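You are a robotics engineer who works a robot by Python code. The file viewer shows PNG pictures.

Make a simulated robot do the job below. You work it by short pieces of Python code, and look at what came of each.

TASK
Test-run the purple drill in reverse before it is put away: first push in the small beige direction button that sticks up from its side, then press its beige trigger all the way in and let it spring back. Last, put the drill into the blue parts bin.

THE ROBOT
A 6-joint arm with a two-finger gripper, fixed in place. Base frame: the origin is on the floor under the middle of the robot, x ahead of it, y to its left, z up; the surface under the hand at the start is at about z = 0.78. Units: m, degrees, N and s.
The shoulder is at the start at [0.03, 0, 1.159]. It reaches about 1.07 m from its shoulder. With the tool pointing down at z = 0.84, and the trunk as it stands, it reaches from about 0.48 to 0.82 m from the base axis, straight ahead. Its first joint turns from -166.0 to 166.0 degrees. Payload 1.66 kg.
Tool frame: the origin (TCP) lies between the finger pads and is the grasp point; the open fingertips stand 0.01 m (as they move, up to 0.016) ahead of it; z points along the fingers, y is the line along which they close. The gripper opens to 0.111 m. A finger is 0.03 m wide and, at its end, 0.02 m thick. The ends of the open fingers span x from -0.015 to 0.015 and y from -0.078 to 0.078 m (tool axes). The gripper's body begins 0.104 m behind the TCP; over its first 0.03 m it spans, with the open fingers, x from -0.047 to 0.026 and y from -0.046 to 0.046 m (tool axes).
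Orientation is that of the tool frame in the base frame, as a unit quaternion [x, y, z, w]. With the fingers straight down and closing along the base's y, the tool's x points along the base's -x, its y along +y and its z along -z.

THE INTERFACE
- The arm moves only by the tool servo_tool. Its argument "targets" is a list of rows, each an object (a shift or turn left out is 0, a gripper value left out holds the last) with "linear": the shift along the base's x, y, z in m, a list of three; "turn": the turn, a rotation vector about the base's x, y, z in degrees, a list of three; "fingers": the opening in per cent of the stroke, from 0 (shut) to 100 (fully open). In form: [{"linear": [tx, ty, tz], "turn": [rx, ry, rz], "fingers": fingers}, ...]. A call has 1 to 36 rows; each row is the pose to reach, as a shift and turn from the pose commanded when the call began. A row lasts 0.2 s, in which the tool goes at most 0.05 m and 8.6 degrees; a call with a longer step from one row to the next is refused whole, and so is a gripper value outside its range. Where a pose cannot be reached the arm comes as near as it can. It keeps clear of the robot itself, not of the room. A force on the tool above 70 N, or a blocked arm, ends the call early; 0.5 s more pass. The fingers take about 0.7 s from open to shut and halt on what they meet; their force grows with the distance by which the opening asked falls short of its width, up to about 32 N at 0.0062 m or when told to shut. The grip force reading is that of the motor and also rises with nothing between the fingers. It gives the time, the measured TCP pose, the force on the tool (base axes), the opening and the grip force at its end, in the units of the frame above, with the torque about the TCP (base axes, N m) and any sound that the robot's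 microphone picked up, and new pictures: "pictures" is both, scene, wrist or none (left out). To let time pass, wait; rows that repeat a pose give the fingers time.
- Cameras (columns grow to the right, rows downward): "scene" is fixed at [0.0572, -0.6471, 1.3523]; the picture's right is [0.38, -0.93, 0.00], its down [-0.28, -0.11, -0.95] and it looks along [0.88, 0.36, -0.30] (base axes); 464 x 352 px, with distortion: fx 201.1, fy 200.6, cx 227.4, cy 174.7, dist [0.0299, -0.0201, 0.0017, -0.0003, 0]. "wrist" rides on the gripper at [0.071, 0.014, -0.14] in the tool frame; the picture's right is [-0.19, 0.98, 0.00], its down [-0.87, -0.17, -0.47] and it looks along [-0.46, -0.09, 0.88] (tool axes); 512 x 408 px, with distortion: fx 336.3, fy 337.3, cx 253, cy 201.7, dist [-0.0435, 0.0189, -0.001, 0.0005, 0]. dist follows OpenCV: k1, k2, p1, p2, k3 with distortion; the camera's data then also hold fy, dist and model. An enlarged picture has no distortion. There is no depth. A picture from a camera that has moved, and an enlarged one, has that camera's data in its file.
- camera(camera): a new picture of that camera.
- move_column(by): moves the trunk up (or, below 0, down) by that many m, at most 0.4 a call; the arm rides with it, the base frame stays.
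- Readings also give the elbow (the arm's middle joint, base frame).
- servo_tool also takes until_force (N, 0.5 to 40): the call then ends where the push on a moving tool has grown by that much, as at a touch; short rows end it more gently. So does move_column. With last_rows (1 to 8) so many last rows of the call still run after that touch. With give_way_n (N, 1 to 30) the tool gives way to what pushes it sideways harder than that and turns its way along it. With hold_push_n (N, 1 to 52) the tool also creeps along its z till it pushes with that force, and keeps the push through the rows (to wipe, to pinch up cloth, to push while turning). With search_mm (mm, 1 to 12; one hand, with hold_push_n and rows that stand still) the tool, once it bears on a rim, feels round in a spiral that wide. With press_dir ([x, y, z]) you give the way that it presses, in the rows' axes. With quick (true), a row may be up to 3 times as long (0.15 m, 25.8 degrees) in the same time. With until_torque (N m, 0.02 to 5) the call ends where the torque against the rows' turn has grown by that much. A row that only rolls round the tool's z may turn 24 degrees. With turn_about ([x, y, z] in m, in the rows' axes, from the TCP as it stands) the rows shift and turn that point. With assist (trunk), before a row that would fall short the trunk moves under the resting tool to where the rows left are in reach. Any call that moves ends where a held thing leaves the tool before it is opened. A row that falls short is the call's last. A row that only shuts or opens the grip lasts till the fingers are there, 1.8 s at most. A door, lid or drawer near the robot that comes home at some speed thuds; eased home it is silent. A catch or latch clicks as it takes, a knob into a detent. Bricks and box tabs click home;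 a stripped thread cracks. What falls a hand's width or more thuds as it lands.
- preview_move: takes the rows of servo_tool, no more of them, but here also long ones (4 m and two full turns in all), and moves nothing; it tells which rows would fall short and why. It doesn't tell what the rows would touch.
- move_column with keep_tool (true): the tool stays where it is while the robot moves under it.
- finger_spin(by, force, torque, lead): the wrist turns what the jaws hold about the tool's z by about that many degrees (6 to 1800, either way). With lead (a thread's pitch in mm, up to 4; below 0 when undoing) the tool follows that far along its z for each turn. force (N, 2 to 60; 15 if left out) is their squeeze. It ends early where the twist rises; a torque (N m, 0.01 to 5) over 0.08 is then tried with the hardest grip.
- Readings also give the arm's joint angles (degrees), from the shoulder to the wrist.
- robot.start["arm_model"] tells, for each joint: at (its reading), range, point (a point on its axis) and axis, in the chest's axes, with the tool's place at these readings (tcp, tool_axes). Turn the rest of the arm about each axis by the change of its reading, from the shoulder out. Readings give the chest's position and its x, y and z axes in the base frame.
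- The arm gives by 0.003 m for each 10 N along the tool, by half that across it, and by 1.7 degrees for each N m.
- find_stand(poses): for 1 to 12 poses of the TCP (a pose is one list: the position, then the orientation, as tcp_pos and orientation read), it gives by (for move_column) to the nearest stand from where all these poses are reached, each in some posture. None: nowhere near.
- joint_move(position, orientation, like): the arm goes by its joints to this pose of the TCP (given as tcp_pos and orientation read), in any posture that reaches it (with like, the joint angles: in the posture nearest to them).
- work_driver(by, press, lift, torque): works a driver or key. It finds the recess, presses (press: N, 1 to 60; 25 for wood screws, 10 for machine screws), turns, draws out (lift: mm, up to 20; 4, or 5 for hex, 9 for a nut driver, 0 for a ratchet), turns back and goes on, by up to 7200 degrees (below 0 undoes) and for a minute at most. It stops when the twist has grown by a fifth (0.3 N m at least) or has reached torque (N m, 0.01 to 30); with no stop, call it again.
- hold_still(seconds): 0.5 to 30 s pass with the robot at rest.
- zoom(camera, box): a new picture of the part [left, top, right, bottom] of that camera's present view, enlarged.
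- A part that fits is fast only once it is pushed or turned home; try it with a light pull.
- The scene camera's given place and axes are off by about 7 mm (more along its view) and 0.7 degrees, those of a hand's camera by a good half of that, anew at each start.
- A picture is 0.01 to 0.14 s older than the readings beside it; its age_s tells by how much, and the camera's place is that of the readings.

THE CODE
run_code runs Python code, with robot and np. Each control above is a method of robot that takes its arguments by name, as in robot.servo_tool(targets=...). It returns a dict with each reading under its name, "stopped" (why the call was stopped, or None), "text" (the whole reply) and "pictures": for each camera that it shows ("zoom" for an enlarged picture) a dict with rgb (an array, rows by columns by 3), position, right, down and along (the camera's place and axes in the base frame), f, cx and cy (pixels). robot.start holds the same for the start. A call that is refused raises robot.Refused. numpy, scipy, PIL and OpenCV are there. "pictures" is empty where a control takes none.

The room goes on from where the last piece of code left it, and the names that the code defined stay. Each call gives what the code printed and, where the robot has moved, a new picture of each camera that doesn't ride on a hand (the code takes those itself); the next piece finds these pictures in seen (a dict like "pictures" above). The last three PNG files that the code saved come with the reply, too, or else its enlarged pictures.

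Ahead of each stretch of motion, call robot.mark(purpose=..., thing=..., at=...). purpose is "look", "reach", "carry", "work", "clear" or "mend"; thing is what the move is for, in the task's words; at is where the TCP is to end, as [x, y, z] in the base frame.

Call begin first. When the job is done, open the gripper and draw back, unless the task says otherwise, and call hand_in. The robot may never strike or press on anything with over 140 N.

Request:
begin()

```text
The code runs in /workdir/runs/start0.
t: 0.0
tcp_pos: [0.484, 0.154, 1.1875]
orientation: [0.001, 1.0, 0.0, 0.0]
contact_force: [0.1, -0.7, 0.6]
moment: [0.01, 0.0, -0.01]
width: 0.1109
finger_force: 0.0
joint angles: [-18.8, 6.9, 0.0, 105.5, 0.0, 90.0, 18.8]
elbow: [0.0736, 0.0158, 1.5299]
trunk travel left (down, up): [-0.157, 0.433]
chest position: [0.0002, -0.0004, 1.1591]
chest axes: [[1.0, 0.0, 0.0], [0.0, 1.0, 0.0], [0.0, 0.0, 1.0]]
at 0 s; pictures: scene
```

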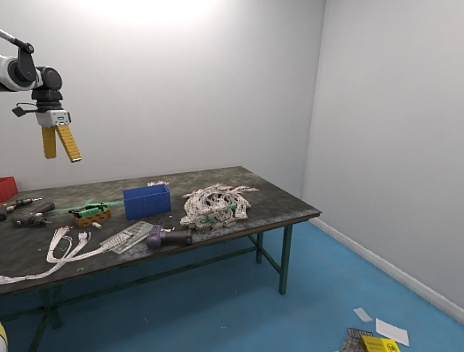

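```python
from PIL import Image
import json
print({k:v for k,v in robot.start.items() if k!='pictures'})
def save(p,name,scale=1):
    im=Image.fromarray(p['rgb'])
    if scale!=1: im=im.resize((int(im.width*scale),int(im.height*scale)),Image.LANCZOS)
    im.save(name)
def meta(p): return {k:v for k,v in p.items() if k!='rgb'}
r=robot.zoom(camera='scene',box=[100,170,240,276]); z1=r['pictures']['zoom']; print(meta(z1), z1['rgb'].shape); save(z1,'z1.png',2)
r=robot.zoom(camera='scene',box=[135,210,205,263]); z2=r['pictures']['zoom']; print(meta(z2)); save(z2,'z2.png',2)
r=robot.camera(camera='wrist'); w0=r['pictures']['wrist']; print(meta(w0)); save(w0,'w0.png',2)
```

```text
{'stopped': None, 'text': 't: 0.0\ntcp_pos: [0.484, 0.154, 1.1875]\norientation: [0.001, 1.0, 0.0, 0.0]\ncontact_force: [0.1, -0.7, 0.6]\nmoment: [0.01, 0.0, -0.01]\nwidth: 0.1109\nfinger_force: 0.0\njoint angles: [-18.8, 6.9, 0.0, 105.5, 0.0, 90.0, 18.8]\nelbow: [0.0736, 0.0158, 1.5299]\ntrunk travel left (down, up): [-0.157, 0.433]\nchest position: [0.0002, -0.0004, 1.1591]\nchest axes: [[1.0, 0.0, 0.0], [0.0, 1.0, 0.0], [0.0, 0.0, 1.0]]', 't': 0.0, 'tcp_pos': [0.484, 0.154, 1.1875], 'orientation': [0.001, 1.0, 0.0, 0.0], 'contact_force': [0.1, -0.7, 0.6], 'moment': [0.01, 0.0, -0.01], 'width': 0.1109, 'finger_force': 0.0, 'joint angles': [-18.8, 6.9, 0.0, 105.5, 0.0, 90.0, 18.8], 'elbow': [0.0736, 0.0158, 1.5299], 'trunk travel left (down, up)': [-0.157, 0.433], 'chest position': [0.0002, -0.0004, 1.1591], 'chest axes': [[1.0, 0.0, 0.0], [0.0, 1.0, 0.0], [0.0, 0.0, 1.0]], 'arm_model': {'at': [-18.8, 6.94, 0.0, 105.49, 0.0, 90.0, 18.8], 'range': [[-164.0, 164.0], [-52.0, 84.0], [0.0, 0.0], [28.0, 167.0], [-164.0, 164.0], [-115.0, 115.0], [-172.0, 172.0]], 'point': [[0.03, 0.0, -0.1675], [0.03, 0.0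, 0.0], [0.0429, 0.0044, 0.1115], [0.0729, 0.0146, 0.3717], [0.3881, 0.1219, 0.2793], [0.4828, 0.1542, 0.2793], [0.4828, 0.1542, 0.2143]], 'axis': [[0.0, 0.0, -1.0], [0.0, 0.0, 0.0], [0.0, 0.0, 0.0], [0.0, 0.0, 0.0], [0.9466, 0.3223, 0.0], [-0.3223, 0.9466, -0.0001], [0.0, 0.0, -1.0]], 'slides': [False, False, False, False, False, False, False], 'tcp': [0.4828, 0.1542, 0.0295], 'tool_axes': [[-1.0, -0.0001, 0.0], [0.0, 1.0, 0.0], [0.0, 0.0, -1.0]]}}
{'position': array([ 0.0572, -0.6471,  1.3523]), 'right': array([ 0.3758, -0.9267,  0.    ]), 'down': array([-0.2808, -0.1139, -0.953 ]), 'along': array([ 0.8831,  0.3581, -0.303 ]), 'f': 672.2, 'cx': 421.9, 'cy': 17.0, 'age_s': 0.095} (354, 464, 3)
{'position': array([ 0.0572, -0.6471,  1.3523]), 'right': array([ 0.3758, -0.9267,  0.    ]), 'down': array([-0.2808, -0.1139, -0.953 ]), 'along': array([ 0.8831,  0.3581, -0.303 ]), 'f': 1343.6, 'cx': 612.8, 'cy': -233.5, 'age_s': 0.095}
{'position': array([0.4111, 0.1692, 1.3293]), 'right': array([ 0.1896,  0.9819, -0.0014]), 'down': array([ 0.8656, -0.1665,  0.4724]), 'along': array([ 0.4636, -0.0907, -0.8814]), 'f': 336.3, 'cx': 253.0, 'cy': 201.7, 'fy': 337.3, 'dist': array([-0.0435,  0.0189, -0.001 ,  0.0005,  0.    ]), 'model': 'radial', 'age_s': 0.103}
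at 0 s; pictures: z1.png, z2.png, w0.png
```

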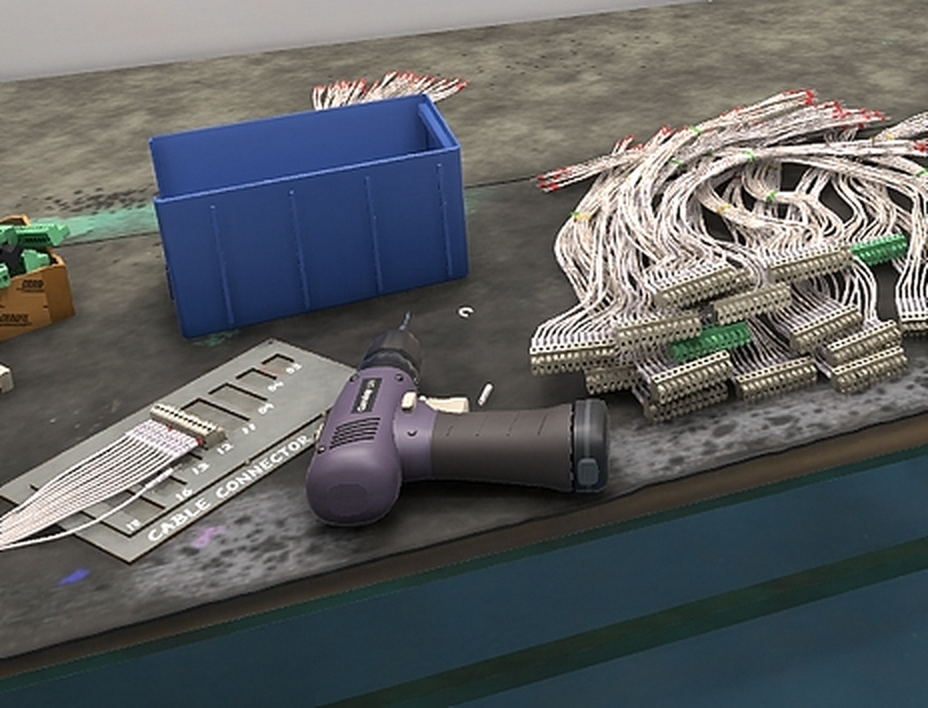

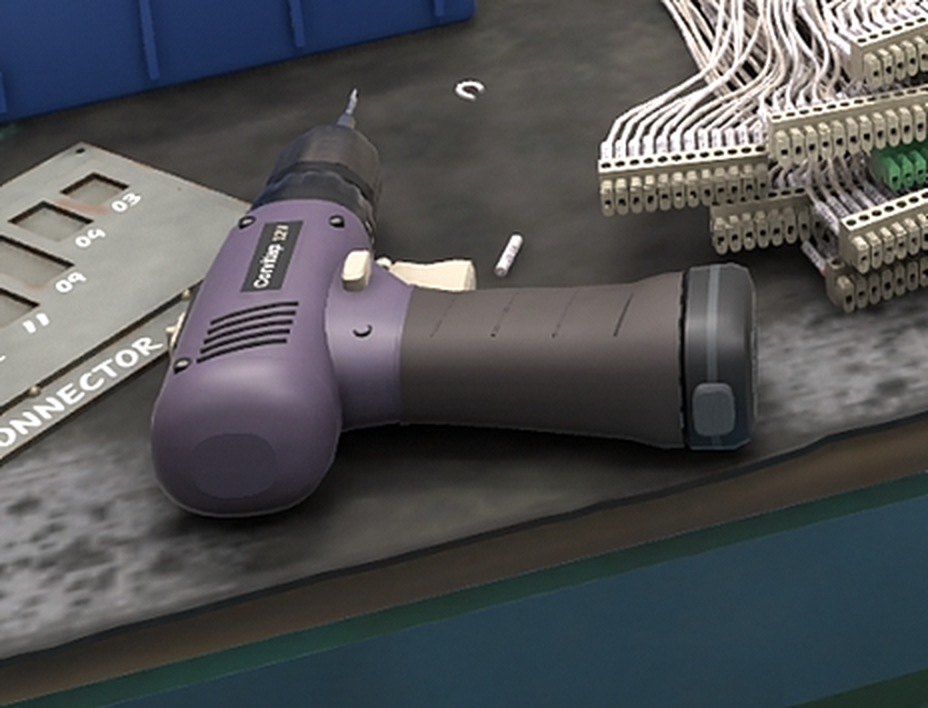

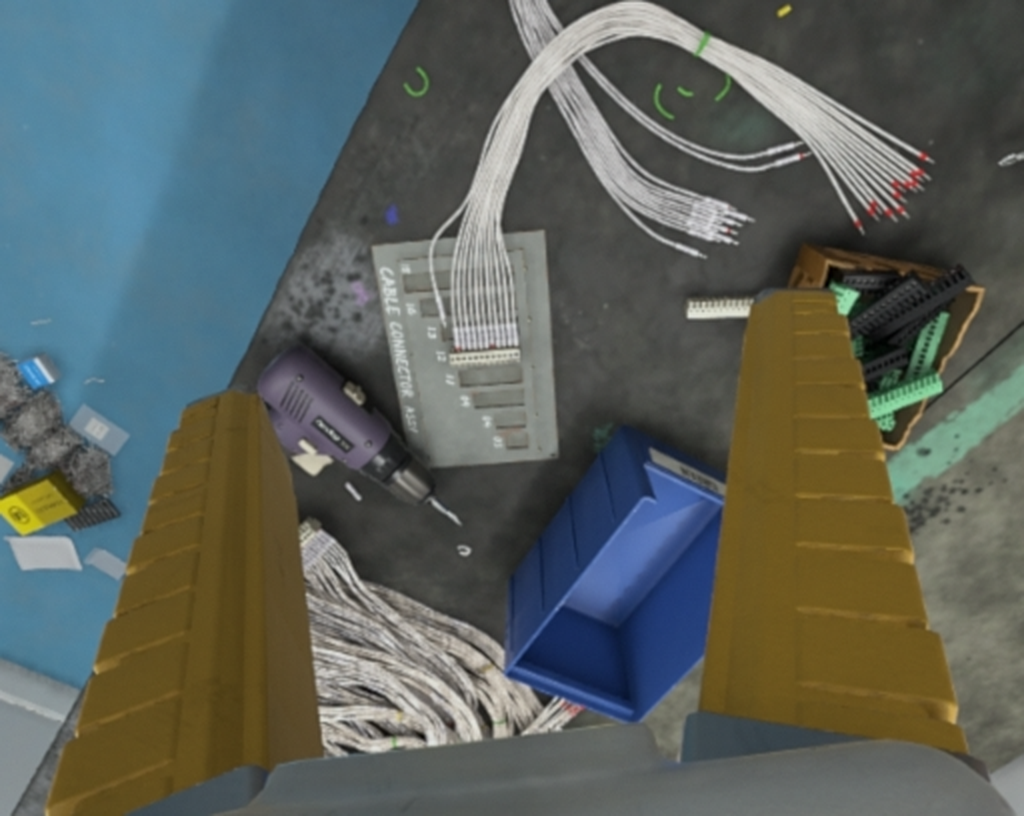

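```python
import cv2
r=robot.zoom(camera='wrist',box=[120,165,245,275]); wz=r['pictures']['zoom']; print(meta(wz), wz['rgb'].shape); save(wz,'wz.png',2)
r=robot.zoom(camera='wrist',box=[235,200,395,370]); wb=r['pictures']['zoom']; print(meta(wb), wb['rgb'].shape); save(wb,'wb.png',2)
r=robot.zoom(camera='scene',box=[150,220,180,243]); z3=r['pictures']['zoom']; print(meta(z3)); save(z3,'z3.png',2)
```

```text
{'position': array([0.4111, 0.1692, 1.3293]), 'right': array([ 0.1896,  0.9819, -0.0014]), 'down': array([ 0.8656, -0.1665,  0.4724]), 'along': array([ 0.4636, -0.0907, -0.8814]), 'f': 1246.0, 'cx': 519.4, 'cy': 136.1, 'age_s': 0.103} (410, 512, 3)
{'position': array([0.4111, 0.1692, 1.3293]), 'right': array([ 0.1896,  0.9819, -0.0014]), 'down': array([ 0.8656, -0.1665,  0.4724]), 'along': array([ 0.4636, -0.0907, -0.8814]), 'f': 799.0, 'cx': 106.3, 'cy': 3.9, 'age_s': 0.103} (410, 512, 3)
{'position': array([ 0.0572, -0.6471,  1.3523]), 'right': array([ 0.3758, -0.9267,  0.    ]), 'down': array([-0.2808, -0.1139, -0.953 ]), 'along': array([ 0.8831,  0.3581, -0.303 ]), 'f': 2967.0, 'cx': 1147.0, 'cy': -657.4, 'age_s': 0.095}
at 0 s; pictures: wz.png, wb.png, z3.png
```

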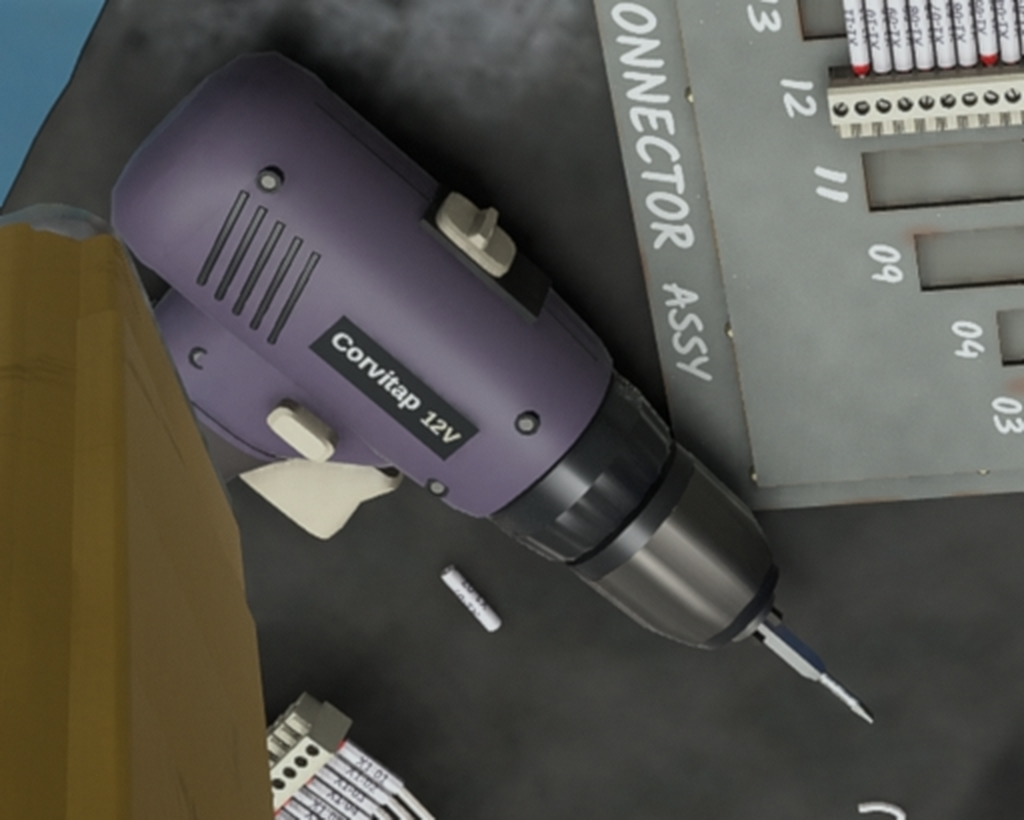

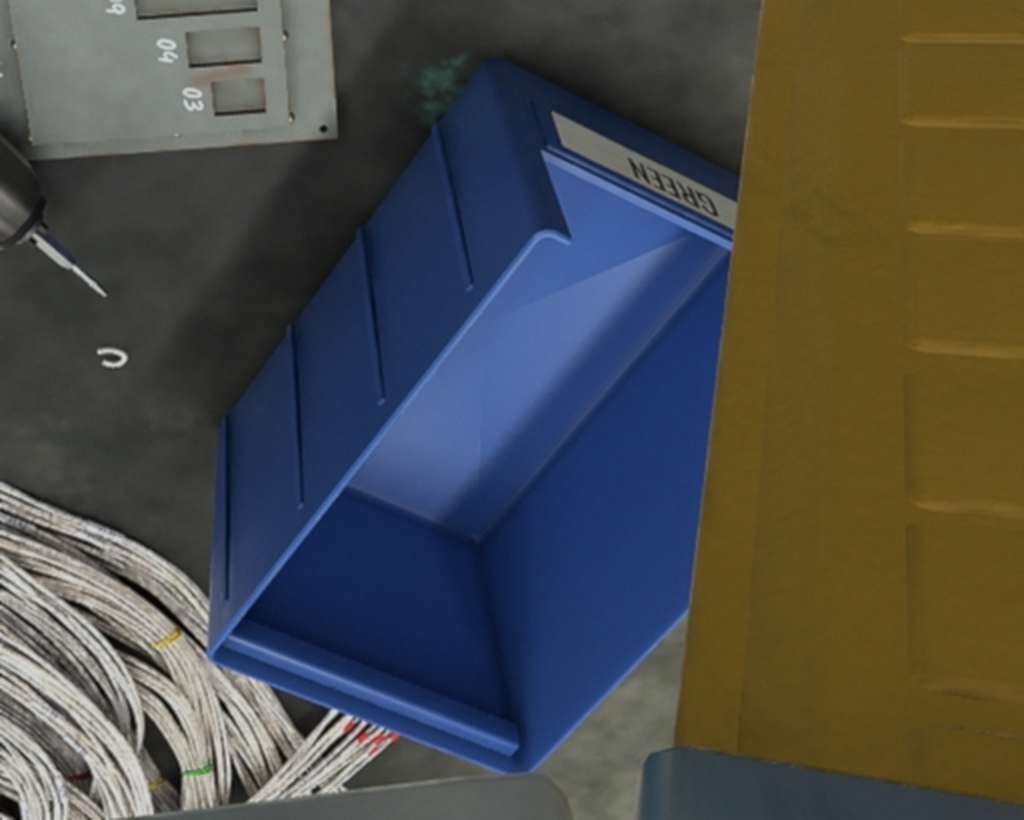

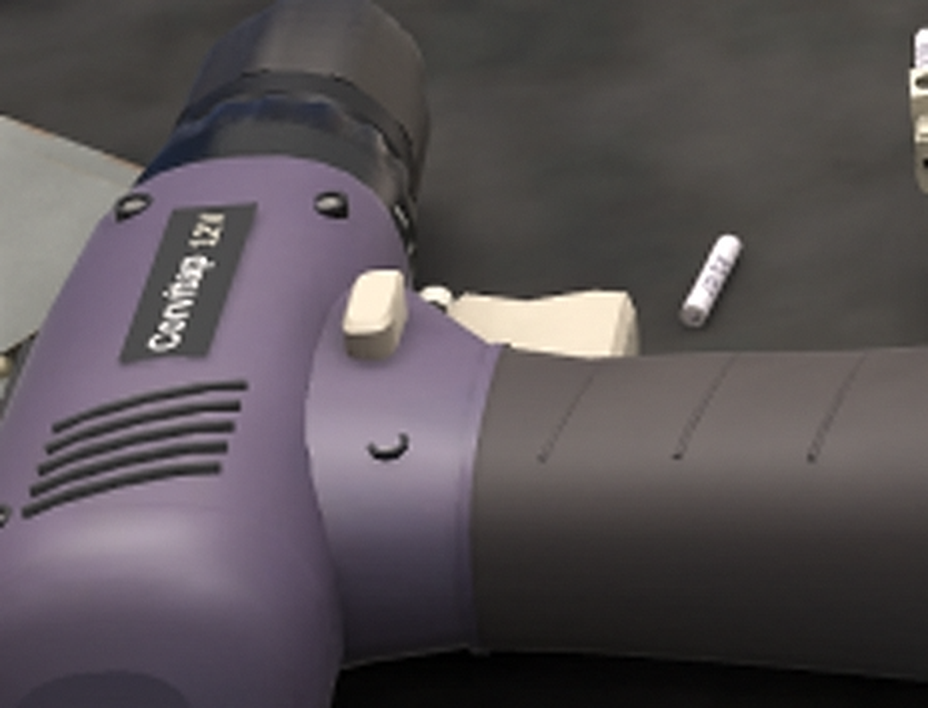

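```python
np.set_printoptions(precision=4,suppress=True)
def ray(p,u,v,s=2):
    u=(u+0.5)/s-0.5; v=(v+0.5)/s-0.5
    fx=p['f']; fy=p.get('fy',fx)
    if p.get('dist') is not None:
        K=np.array([[fx,0,p['cx']],[0,fy,p['cy']],[0,0,1]])
        x,y=cv2.undistortPoints(np.array([[[u,v]]],float),K,np.array(p['dist'],float))[0,0]
    else:
        x=(u-p['cx'])/fx; y=(v-p['cy'])/fy
    d=np.array(p['along'])+x*np.array(p['right'])+y*np.array(p['down'])
    return np.array(p['position'],float), d/np.linalg.norm(d)
def tri(*rays):
    A=np.zeros((3,3)); b=np.zeros(3)
    for o,d in rays:
        M=np.eye(3)-np.outer(d,d); A+=M; b+=M@o
    x=np.linalg.solve(A,b)
    e=[np.linalg.norm((np.eye(3)-np.outer(d,d))@(x-o)) for o,d in rays]
    return x,np.array(e)
def onz(p,u,v,z,s=2):
    o,d=ray(p,u,v,s); return o+d*(z-o[2])/d[2]
def proj(p,X,s=2):
    X=np.array(X,float)-p['position']
    x=X@p['right']/(X@p['along']); y=X@p['down']/(X@p['along'])
    if p.get('dist') is not None:
        k1,k2,p1,p2,k3=p['dist']; r2=x*x+y*y; k=1+k1*r2+k2*r2**2+k3*r2**3
        x,y=x*k+2*p1*x*y+p2*(r2+2*x*x), y*k+p1*(r2+2*y*y)+2*p2*x*y
    u=p['f']*x+p['cx']; v=p.get('fy',p['f'])*y+p['cy']
    return np.array([(u+0.5)*s-0.5,(v+0.5)*s-0.5])
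F={'button':((wz,298,433),(z3,374,301)),
'screwFT':((wz,527,422),(z3,131,206)),
'screwFB':((wz,436,487),(z3,332,204)),
'screwH':((wz,198,357),(z3,388,445)),
'screwR':((wz,270,179),(z2,182,365)),
'tip':((wz,872,720),(z2,355,90)),
'l1':((wz,344,316),(z3,120,362)),'l2':((wz,310,347),(z3,208,357)),'l3':((wz,445,460),(z3,256,203)),'l4':((wz,477,428),(z3,173,209)),
'clip':((wb,112,357),(z2,469,90)),
'f1':((wz,447,572),(z3,692,317)),'f2':((wz,495,627),(z3,732,241)),
'trigtip':((wz,325,538),(z3,627,293)),
'platehole':((wb,323,129),(z2,80,151)),
'binA':((wb,211,657),(z1,460,147)),
'binB':((wb,522,775),(z1,427,95)),
'binC':((wb,545,233),(z1,160,199)),
'binC0':((wb,492,60),(z1,187,337)),
'binA0':((wb,222,418),(z1,468,275)),
}
for k,(a,b) in F.items():
    print(k,*tri(ray(*a),ray(*b)))
```

```text
button [ 0.6882 -0.0649  0.8289] [0.0045 0.0045]
screwFT [ 0.6956 -0.0107  0.8288] [0.0045 0.0045]
screwFB [ 0.7103 -0.0382  0.827 ] [0.0046 0.0046]
screwH [ 0.667  -0.0843  0.8216] [0.004 0.004]
screwR [ 0.6225 -0.049   0.828 ] [0.0036 0.0036]
tip [0.8165 0.044  0.8055] [0.0057 0.0057]
l1 [ 0.6579 -0.0426  0.8316] [0.0039 0.0039]
l2 [ 0.6648 -0.0533  0.8308] [0.004 0.004]
l3 [ 0.7006 -0.0319  0.8315] [0.0045 0.0045]
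l4 [ 0.6932 -0.0216  0.8321] [0.0046 0.0046]
clip [0.8715 0.0327 0.7789] [0.006 0.006]
f1 [ 0.765  -0.0631  0.7791] [0.0046 0.0046]
f2 [ 0.7854 -0.0559  0.7795] [0.0053 0.0053]
trigtip [ 0.731  -0.0783  0.8078] [0.0046 0.0046]
platehole [0.7675 0.1441 0.7828] [0.0055 0.0055]
binA [0.9265 0.0673 0.9022] [0.0073 0.0073]
binB [1.0237 0.18   0.9005] [0.0079 0.0079]
binC [0.7434 0.2138 0.9068] [0.0072 0.0072]
binC0 [0.7485 0.2147 0.7832] [0.0061 0.0061]
binA0 [0.9227 0.0721 0.7776] [0.0104 0.0104]
at 0 s; pictures: none, as the robot has not moved
```

```python
for n,(u,v,z) in {'butt top far':(745,268,0.81),'butt top near':(745,445,0.795),'butt mid':(712,320,0.828),'rear centre':(236,465,0.808),'neck':(402,340,0.824),'handle mid':(560,335,0.824)}.items():
    print(n,onz(z2,u,v,z))
for n,(u,v) in {'A':(460,147),'B':(427,95),'C':(158,199),'D':(152,139)}.items():
    print(n,onz(z1,u,v,0.903))
r=robot.zoom(camera='scene',box=[116,178,178,225]); zb=r['pictures']['zoom']; save(zb,'zb.png',2)
def ortho(p,c,half,z,ang=0,res=0.0004):
    n=int(2*half/res); a=np.radians(ang)
    e1=np.array([np.cos(a),np.sin(a),0]); e2=np.array([-np.sin(a),np.cos(a),0])
    g=(np.arange(n)-n/2)*res
    U,V=np.meshgrid(g,-g)
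    X=np.array([c[0],c[1],z])+U[...,None]*e1+V[...,None]*e2
    uv=proj(p,X.reshape(-1,3),1)
    return cv2.remap(p['rgb'],uv[0].reshape(n,n).astype('f4'),uv[1].reshape(n,n).astype('f4'),cv2.INTER_CUBIC)
Image.fromarray(ortho(z2,(0.688,-0.065),0.18,0.808,30.8)).save('o1.png')
Image.fromarray(ortho(wz,(0.688,-0.065),0.18,0.808,30.8)).save('o2.png')
```

```text
butt top far [ 0.7685 -0.1728  0.81  ]
butt top near [ 0.6984 -0.2152  0.795 ]
butt mid [ 0.714  -0.1948  0.828 ]
rear centre [ 0.6135 -0.0798  0.808 ]
neck [ 0.6703 -0.1017  0.824 ]
handle mid [ 0.6925 -0.1489  0.824 ]
A [0.9402 0.073  0.903 ]
B [1.0364 0.1851 0.903 ]
C [0.7606 0.228  0.903 ]
D [0.8529 0.3376 0.903 ]
at 0 s; pictures: zb.png, o1.png, o2.png
```

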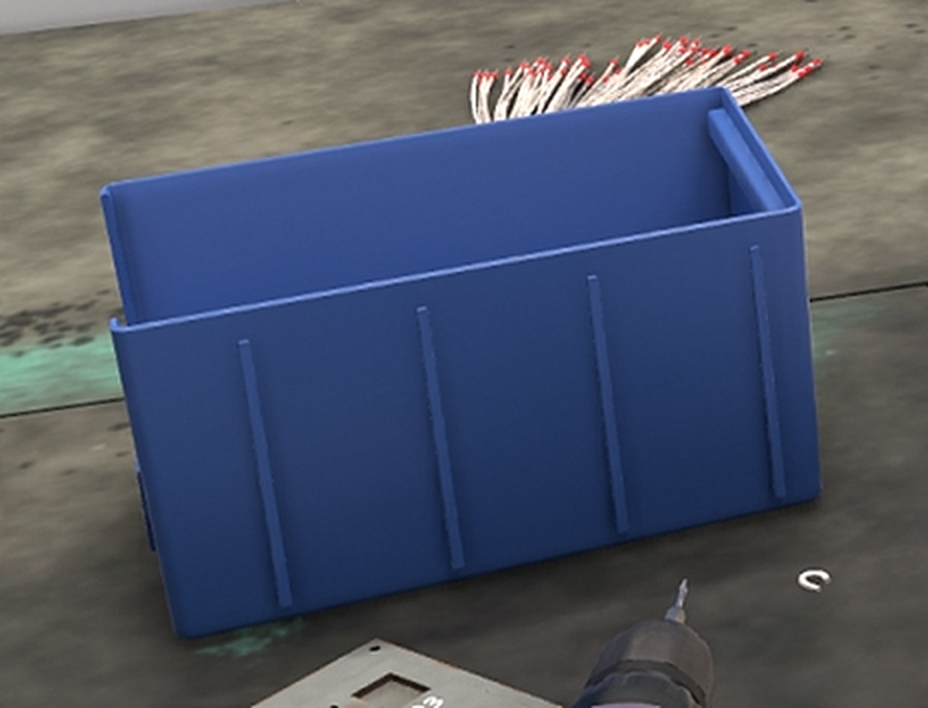

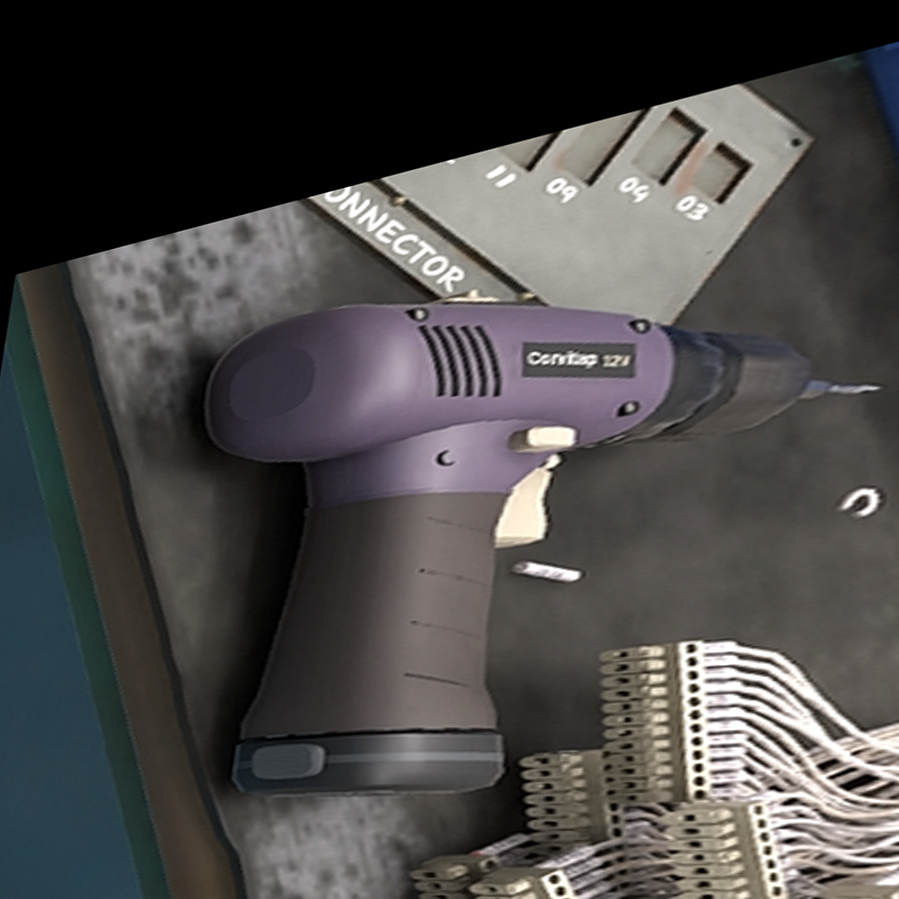

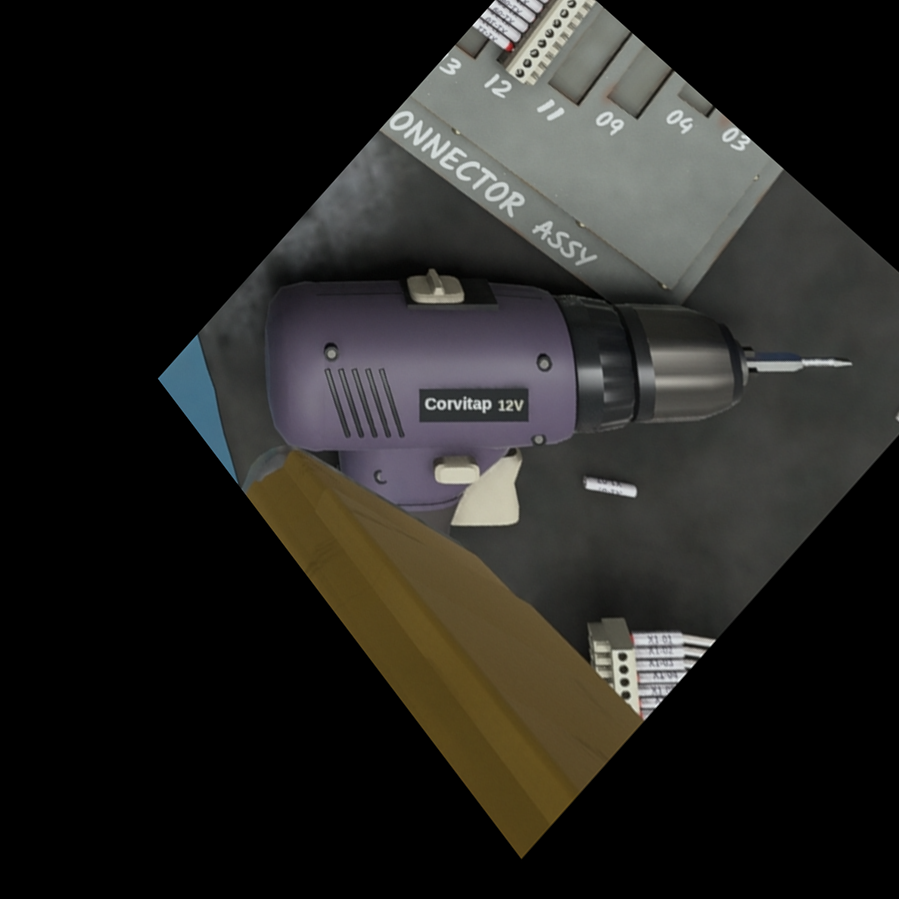

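```python
r=robot.zoom(camera='scene',box=[0,80,116,168]); g1=r['pictures']['zoom']; save(g1,'g1.png',2)
r=robot.zoom(camera='scene',box=[38,130,88,168]); g2=r['pictures']['zoom']; save(g2,'g2.png',2)
r=robot.zoom(camera='wrist',box=[350,125,450,205]); g3=r['pictures']['zoom']; save(g3,'g3.png',2)
```

```text
at 0 s; pictures: g1.png, g2.png, g3.png
```

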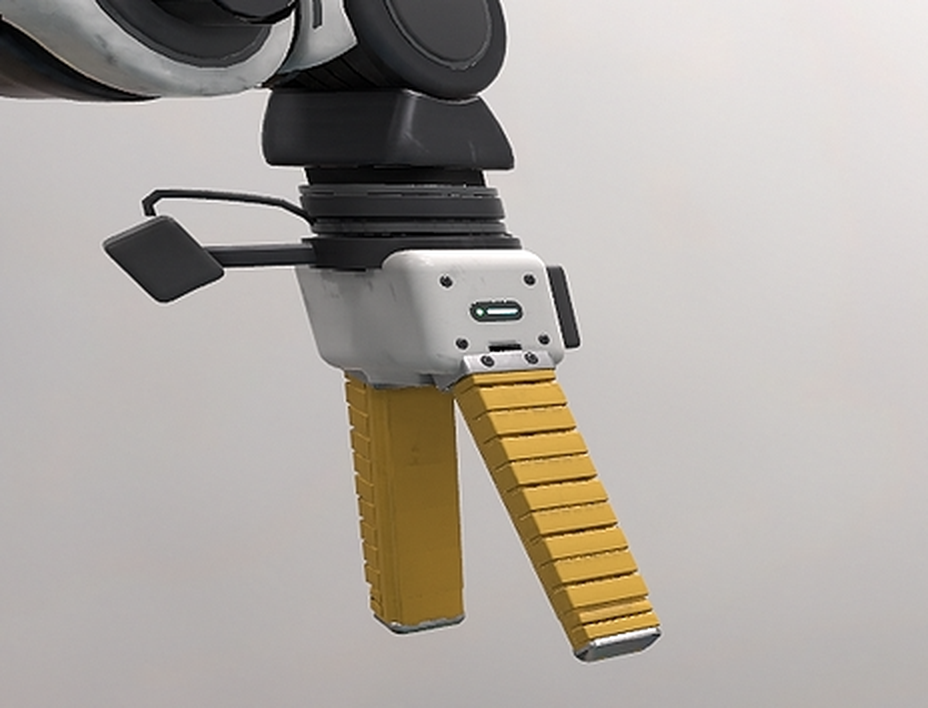

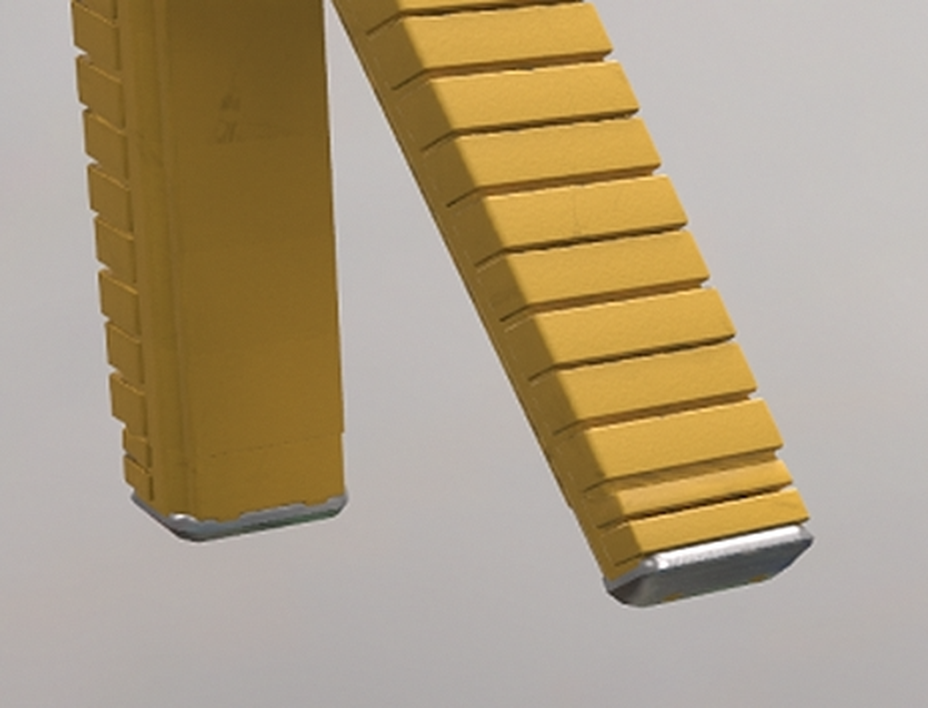

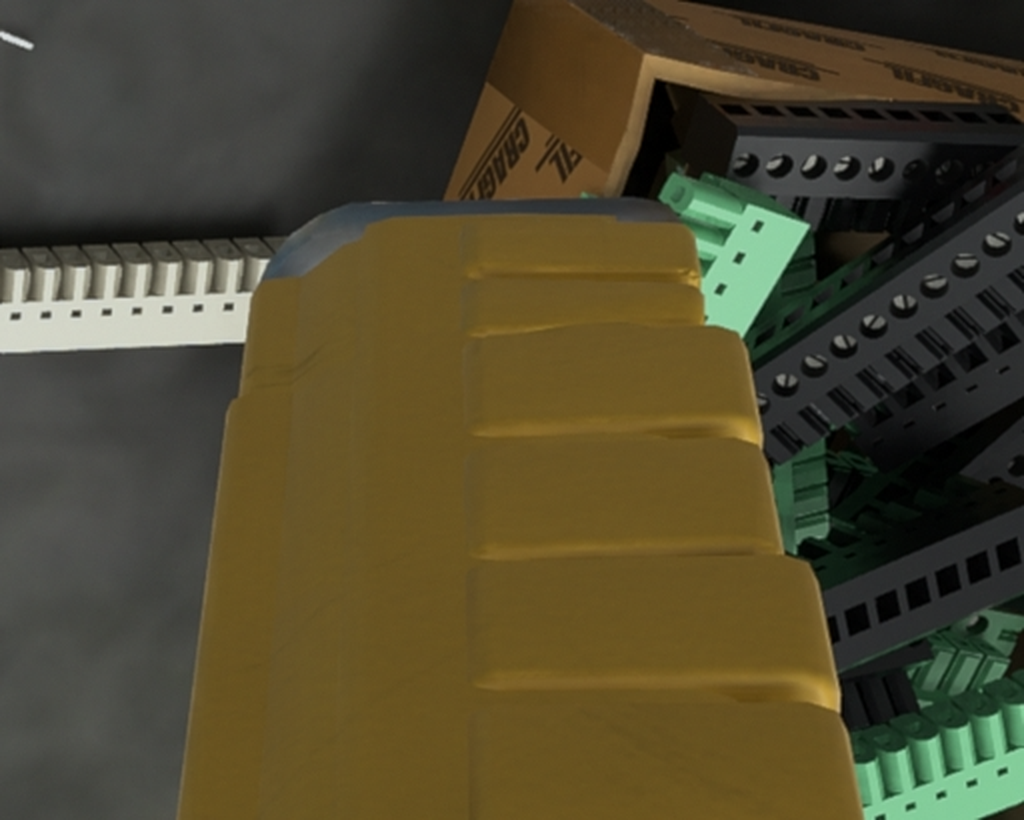

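```python
from scipy.spatial.transform import Rotation as Rot, Slerp
Z=np.array([0,0,1.])
def axes(ang):
    t=np.radians(ang); return np.array([np.cos(t),np.sin(t),0]),np.array([-np.sin(t),np.cos(t),0])
def toolR(ang,tilt=0):
    a,b=axes(ang); t=np.radians(tilt)
    z=-Z*np.cos(t)+b*np.sin(t); y=a; x=np.cross(y,z)
    return Rot.from_matrix(np.c_[x,y,z])
S={'p':np.array(robot.start['tcp_pos']),'R':Rot.from_quat(robot.start['orientation']),'f':100}
def rows_to(p,R,n=None,f=None,vmax=0.04,wmax=7):
    d=np.array(p)-S['p']; rv=(R*S['R'].inv()).as_rotvec(degrees=True)
    if n is None: n=int(max(3,np.ceil(1.5*np.linalg.norm(d)/vmax),np.ceil(1.5*np.linalg.norm(rv)/wmax)))
    rows=[]
    for i in range(1,n+1):
        t=i/n; s=3*t*t-2*t**3
        r={'linear':(d*s).tolist(),'turn':(rv*s).tolist()}
        if f is not None: r['fingers']=float(S['f']+(f-S['f'])*min(1,t*1.3))
        rows.append(r)
    return rows
def brief(r):
    print({k:r.get(k) for k in ['stopped','t','tcp_pos','orientation','contact_force','moment','width','finger_force','joint angles']}, [l for l in r['text'].split('\n') if 'sound' in l.lower() or 'hear' in l.lower()])
def go(p,R,n=None,f=None,vmax=0.04,wmax=7,**kw):
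    r=robot.servo_tool(targets=rows_to(p,R,n,f,vmax,wmax),**kw)
    if r['stopped']: S['p']=np.array(r['tcp_pos']); S['R']=Rot.from_quat(r['orientation'])
    else: S['p']=np.array(p,float); S['R']=R
    if f is not None: S['f']=f
    brief(r); return r
a,b=axes(30.8)
btn=np.array([0.688,-0.065,0.829])
p1=btn-0.012*b+0.005*a; p1[2]=0.96
print(robot.preview_move(targets=rows_to(p1,toolR(30.8)))['text'])
pg=btn-0.056*b-0.028*a; pg[2]=0.805
print(robot.preview_move(targets=rows_to(pg,toolR(30.8,45)))['text'])
robot.mark(purpose='reach',thing='beige direction button of the purple drill',at=p1.tolist())
r1=go(p1,toolR(30.8),pictures='wrist'); w1=r1['pictures']['wrist']; save(w1,'w1.png',2); print(r1['text'])
```

```text
every row is in reach
would fall short: row 15, 16, 17, 18, 19, 20 (row 15: joint 5 at its end (1 is at the shoulder); short by 0.033 m and 6.0 degrees; no clear posture reaches the last pose from here; it does with the tool turned by [-5.0, -12.0, -8.0] degrees about the base axes; with assist the robot looks for a place from which the rows are in reach)
{'stopped': None, 't': 3.5, 'tcp_pos': [0.6962, -0.0733, 0.9597], 'orientation': [0.492, 0.87, -0.001, 0.0], 'contact_force': [-0.7, -0.3, 0.7], 'moment': [-0.04, 0.0, 0.02], 'width': 0.1109, 'finger_force': 0.0, 'joint angles': [6.2, 49.4, 0.0, 124.0, -0.2, 90.0, 52.8]} []
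t: 3.5
tcp_pos: [0.6962, -0.0733, 0.9597]
orientation: [0.492, 0.87, -0.001, 0.0]
contact_force: [-0.7, -0.3, 0.7]
moment: [-0.04, 0.0, 0.02]
width: 0.1109
finger_force: 0.0
joint angles: [6.2, 49.4, 0.0, 124.0, -0.2, 90.0, 52.8]
elbow: [0.3127, -0.0311, 1.404]
joints allow a turn about the tool's z of: [120.0, -220.0]
trunk travel left (down, up): [-0.157, 0.433]
chest position: [0.0, -0.0004, 1.1592]
chest axes: [[1.0, 0.0, 0.0002], [0.0, 1.0, 0.0], [-0.0002, 0.0, 1.0]]
at 3 s; pictures: scene, w1.png
```

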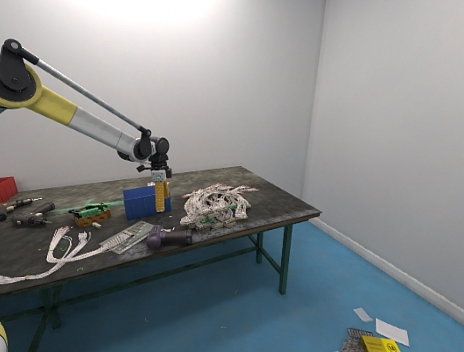

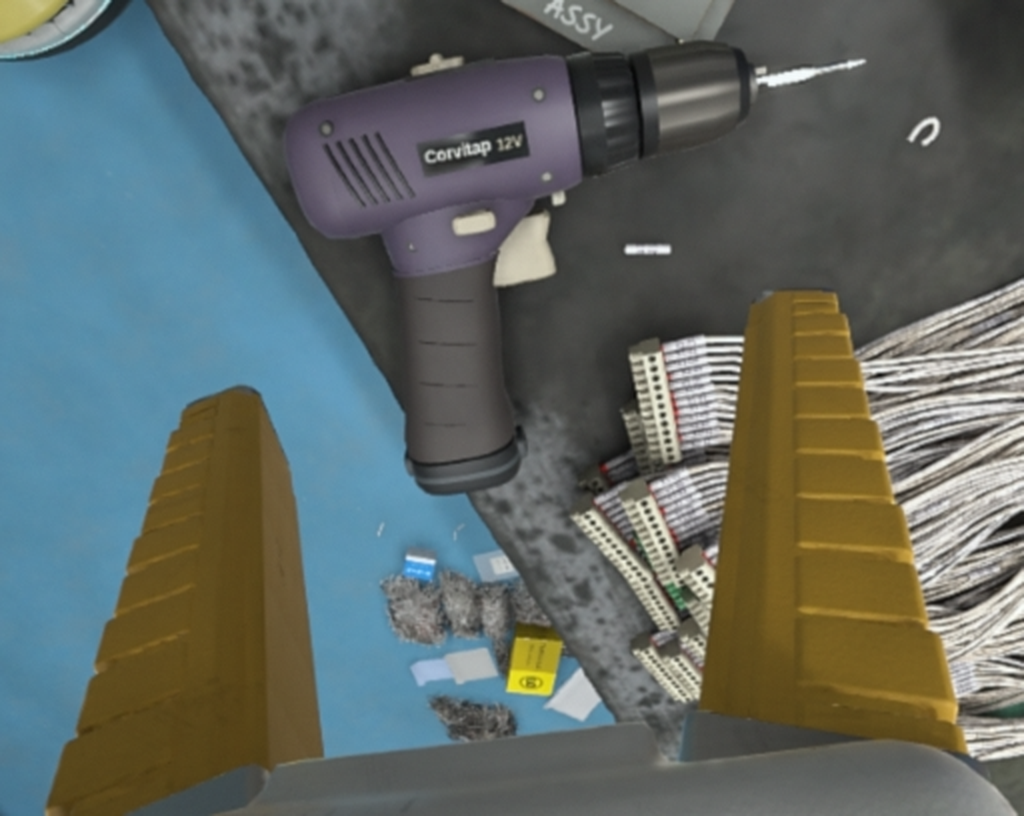

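```python
r=robot.zoom(camera='wrist',box=[150,30,310,158]); w1z=r['pictures']['zoom']; save(w1z,'w1z.png',2); print(meta(w1z))
r=robot.zoom(camera='scene',box=[128,170,198,223]); s1=r['pictures']['zoom']; save(s1,'s1.png',2)
Image.fromarray(ortho(w1,(0.688,-0.065),0.18,0.806,30.8)).save('o1.png')
```

```text
{'position': array([ 0.6715, -0.0041,  1.1002]), 'right': array([ 0.9392,  0.3432, -0.0003]), 'down': array([ 0.3024, -0.8273,  0.4733]), 'along': array([ 0.1622, -0.4446, -0.8809]), 'f': 1062.5, 'cx': 329.9, 'cy': 547.3, 'age_s': 0.108}
at 3 s; pictures: w1z.png, s1.png, o1.png
```

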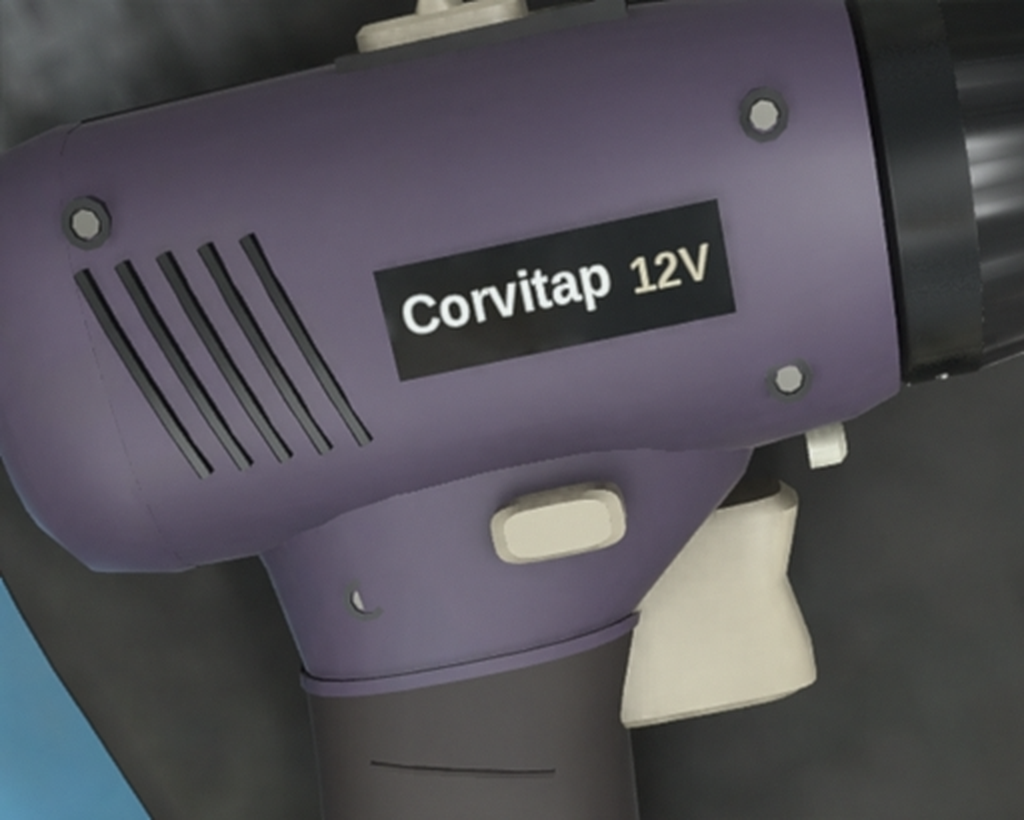

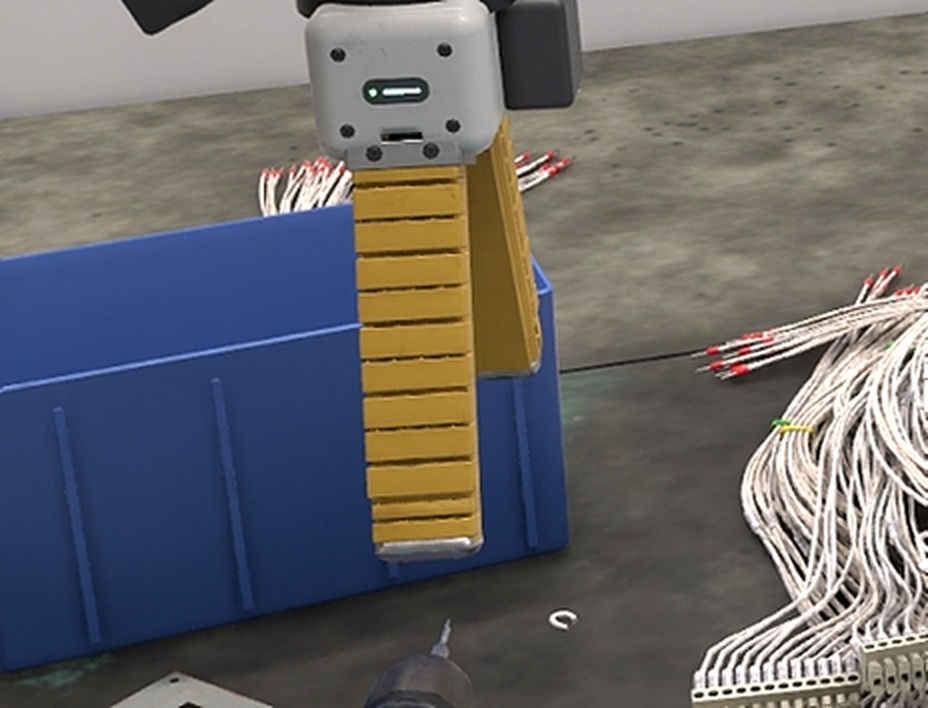

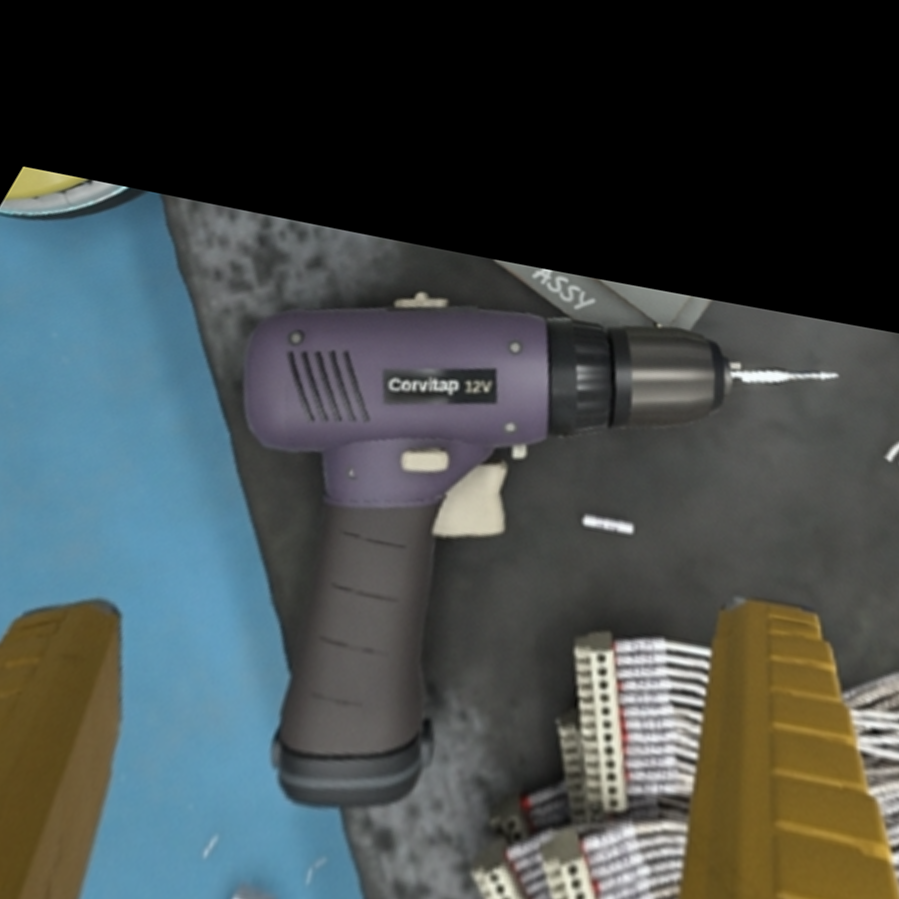

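```python
from scipy.optimize import least_squares
def tag(ps,r):
    for p in ps:
        p['cam']='w'; p['tp']=np.array(r['tcp_pos']); p['tR']=Rot.from_quat(r['orientation'])
tag([w0,wz,wb,g3],robot.start); tag([w1,w1z],r1)
for p in [z1,z2,z3,zb,g1,g2,s1]: p['cam']='s'
def corr(p,x):
    q=dict(p); M=np.c_[p['right'],p['down'],p['along']]
    k=x[:6] if np.allclose(p['position'],z1['position'],atol=1e-3) else x[6:12]
    q['position']=np.array(p['position'])+M@k[:3]
    M2=M@Rot.from_rotvec(k[3:6]).as_matrix()
    q['right'],q['down'],q['along']=M2.T
    return q
OB={k:list(v) for k,v in F.items() if k not in('binA0','binC0','binC','trigtip')}
for k,o in {'button':(w1z,557,527),'screwFT':(w1z,763,114),'screwFB':(w1z,789,379),'screwH':(w1z,365,601),'screwR':(w1z,86,223),'l1':(w1z,374,271),'l2':(w1z,400,381),'l3':(w1z,736,311),'l4':(w1z,717,199),'tip':(w1,864,62),'clip':(w1,925,130),'f1':(w1,627,249),'f2':(w1,670,249)}.items(): OB[k].append(o)
P0=(np.array(robot.start['tcp_pos']),Rot.from_quat(robot.start['orientation'])); P1=(np.array(r1['tcp_pos']),Rot.from_quat(r1['orientation']))
# gripper screws: pairs symmetric in tool x
GS=[[(g1,P0,(446,280),(529,280)),(s1,P1,(338,54),(444,50))],[(g1,P0,(461,344),(543,342)),(s1,P1,(347,131),(453,126))],[(g1,P0,(487,360),(531,358)),(s1,P1,(373,153),(430,150))]]
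EXTRA=[]
def BA():
    keys=list(OB)
    X0=np.concatenate([np.zeros(12)]+[tri(*[ray(*o) for o in OB[k]])[0] for k in keys]+[[0.016,-0.046,-0.14],[0.016,-0.046,-0.115],[0.008,-0.046,-0.108]])
    def res(x):
        R=[x[:3]/np.array([.005,.005,.008]),x[3:6]/np.radians(.5),x[6:9]/0.003,x[9:12]/np.radians(.3)]
        for i,k in enumerate(keys):
            X=x[12+3*i:15+3*i]
            for p,u,v in OB[k]:
                R.append((proj(corr(p,x),X)-[u,v])/np.hypot(1.5,2*p['f']*0.0007))
        n=12+3*len(keys)
        for j,g in enumerate(GS):
            T=x[n+3*j:n+3*j+3]; R.append([(T[1]+0.045)/0.002])
            for p,(tp,tR),u1,u2 in g:
                for u,sg in((u1,1),(u2,-1)):
                    R.append((proj(corr(p,x),tp+tR.apply(T*[sg,1,1]))-u)/3)
        for fn in EXTRA: R.append(fn(x,{k:x[12+3*i:15+3*i] for i,k in enumerate(keys)}))
        return np.concatenate(R)
    s=least_squares(res,X0,loss='soft_l1',x_scale=0.01)
    cov=np.linalg.inv(s.jac.T@s.jac); sd=np.sqrt(np.diag(cov))
    print('rms',np.sqrt(np.mean(s.fun**2)),'scene',s.x[:3],np.degrees(s.x[3:6]),'wrist',s.x[6:9],np.degrees(s.x[9:12]))
    PT={k:s.x[12+3*i:15+3*i] for i,k in enumerate(keys)}
    for i,k in enumerate(keys): print(k,PT[k],sd[12+3*i:15+3*i])
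    print(s.x[-9:])
    return s.x[:12],PT
CAL,PT=BA()
for k in OB:
    ww=[ray(*o) for o in OB[k] if o[0]['cam']=='w']
    if len(ww)>1: print('wrist only',k,*tri(*ww))
```

```text
rms 0.3939975452537526 scene [-0.0027  0.0033  0.0137] [-0.4916 -0.5789  0.0211] wrist [-0.0006 -0.0016 -0.0032] [ 0.1876 -0.3785  0.2199]
button [ 0.6778 -0.0662  0.8296] [0.0016 0.0014 0.0046]
screwFT [ 0.6854 -0.0126  0.8289] [0.0016 0.0016 0.0047]
screwFB [ 0.6993 -0.0396  0.8277] [0.0017 0.0015 0.0047]
screwH [ 0.657  -0.0857  0.8225] [0.0015 0.0012 0.0045]
screwR [ 0.6132 -0.0511  0.8283] [0.0013 0.0013 0.0045]
tip [0.8039 0.042  0.8061] [0.0024 0.0021 0.0051]
l1 [ 0.6477 -0.0441  0.8323] [0.0014 0.0014 0.0046]
l2 [ 0.6542 -0.0552  0.8319] [0.0015 0.0013 0.0045]
l3 [ 0.6899 -0.0337  0.832 ] [0.0017 0.0015 0.0046]
l4 [ 0.6833 -0.0229  0.832 ] [0.0016 0.0015 0.0046]
clip [0.8571 0.0313 0.7804] [0.0029 0.0023 0.0054]
f1 [ 0.7524 -0.0641  0.7811] [0.002  0.0016 0.0049]
f2 [ 0.7722 -0.0569  0.7816] [0.0022 0.0017 0.0049]
platehole [0.7569 0.1419 0.782 ] [0.0027 0.0023 0.0053]
binA [0.9114 0.0654 0.9017] [0.0035 0.0026 0.0052]
binB [1.0057 0.1764 0.9001] [0.0048 0.0033 0.0057]
[ 0.0151 -0.0445 -0.1432  0.0152 -0.044  -0.1189  0.0082 -0.0452 -0.1122]
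wrist only button [ 0.6824 -0.0656  0.829 ] [0.0034 0.0034]
wrist only screwFT [ 0.6904 -0.0125  0.8259] [0.0037 0.0037]
wrist only screwFB [ 0.7041 -0.0392  0.8262] [0.0036 0.0036]
wrist only screwH [ 0.6618 -0.0849  0.8225] [0.0033 0.0033]
wrist only screwR [ 0.6182 -0.0509  0.8273] [0.0036 0.0036]
wrist only tip [0.8131 0.043  0.7967] [0.0033 0.0033]
wrist only l1 [ 0.6525 -0.0436  0.8321] [0.0036 0.0036]
wrist only l2 [ 0.659  -0.0544  0.8319] [0.0038 0.0038]
wrist only l3 [ 0.6948 -0.0333  0.8301] [0.0037 0.0037]
wrist only l4 [ 0.6881 -0.023   0.8295] [0.0033 0.0033]
wrist only clip [0.8679 0.0323 0.7705] [0.0028 0.0028]
wrist only f1 [ 0.758  -0.0635  0.7792] [0.0035 0.0035]
wrist only f2 [ 0.7783 -0.0565  0.778 ] [0.0037 0.0037]
at 3 s; pictures: none, as the robot has not moved
```

```python
btn=PT['button'].copy(); ANG=30.8
p2=btn-0.0105*b+0.009*a; p2[2]=0.860
robot.mark(purpose='reach',thing='beige direction button of the purple drill',at=p2.tolist())
r2=go(p2,toolR(ANG),n=8,f=0,pictures='wrist'); w2=r2['pictures']['wrist']; save(w2,'w2.png',2)
r=robot.zoom(camera='wrist',box=[170,100,330,228]); w2z=r['pictures']['zoom']; save(w2z,'w2z.png',2)
r=robot.zoom(camera='scene',box=[145,212,185,242]); s2=r['pictures']['zoom']; save(s2,'s2.png',2)
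```

```text
{'stopped': None, 't': 5.4, 'tcp_pos': [0.6896, -0.069, 0.8618], 'orientation': [0.492, 0.87, -0.001, 0.003], 'contact_force': [0.7, 0.1, -0.4], 'moment': [0.01, 0.02, -0.02], 'width': 0.0001, 'finger_force': 20.8, 'joint angles': [6.0, 58.3, 0.0, 135.1, -0.2, 89.8, 53.0]} []
at 5 s; pictures: scene, w2.png, w2z.png, s2.png
```

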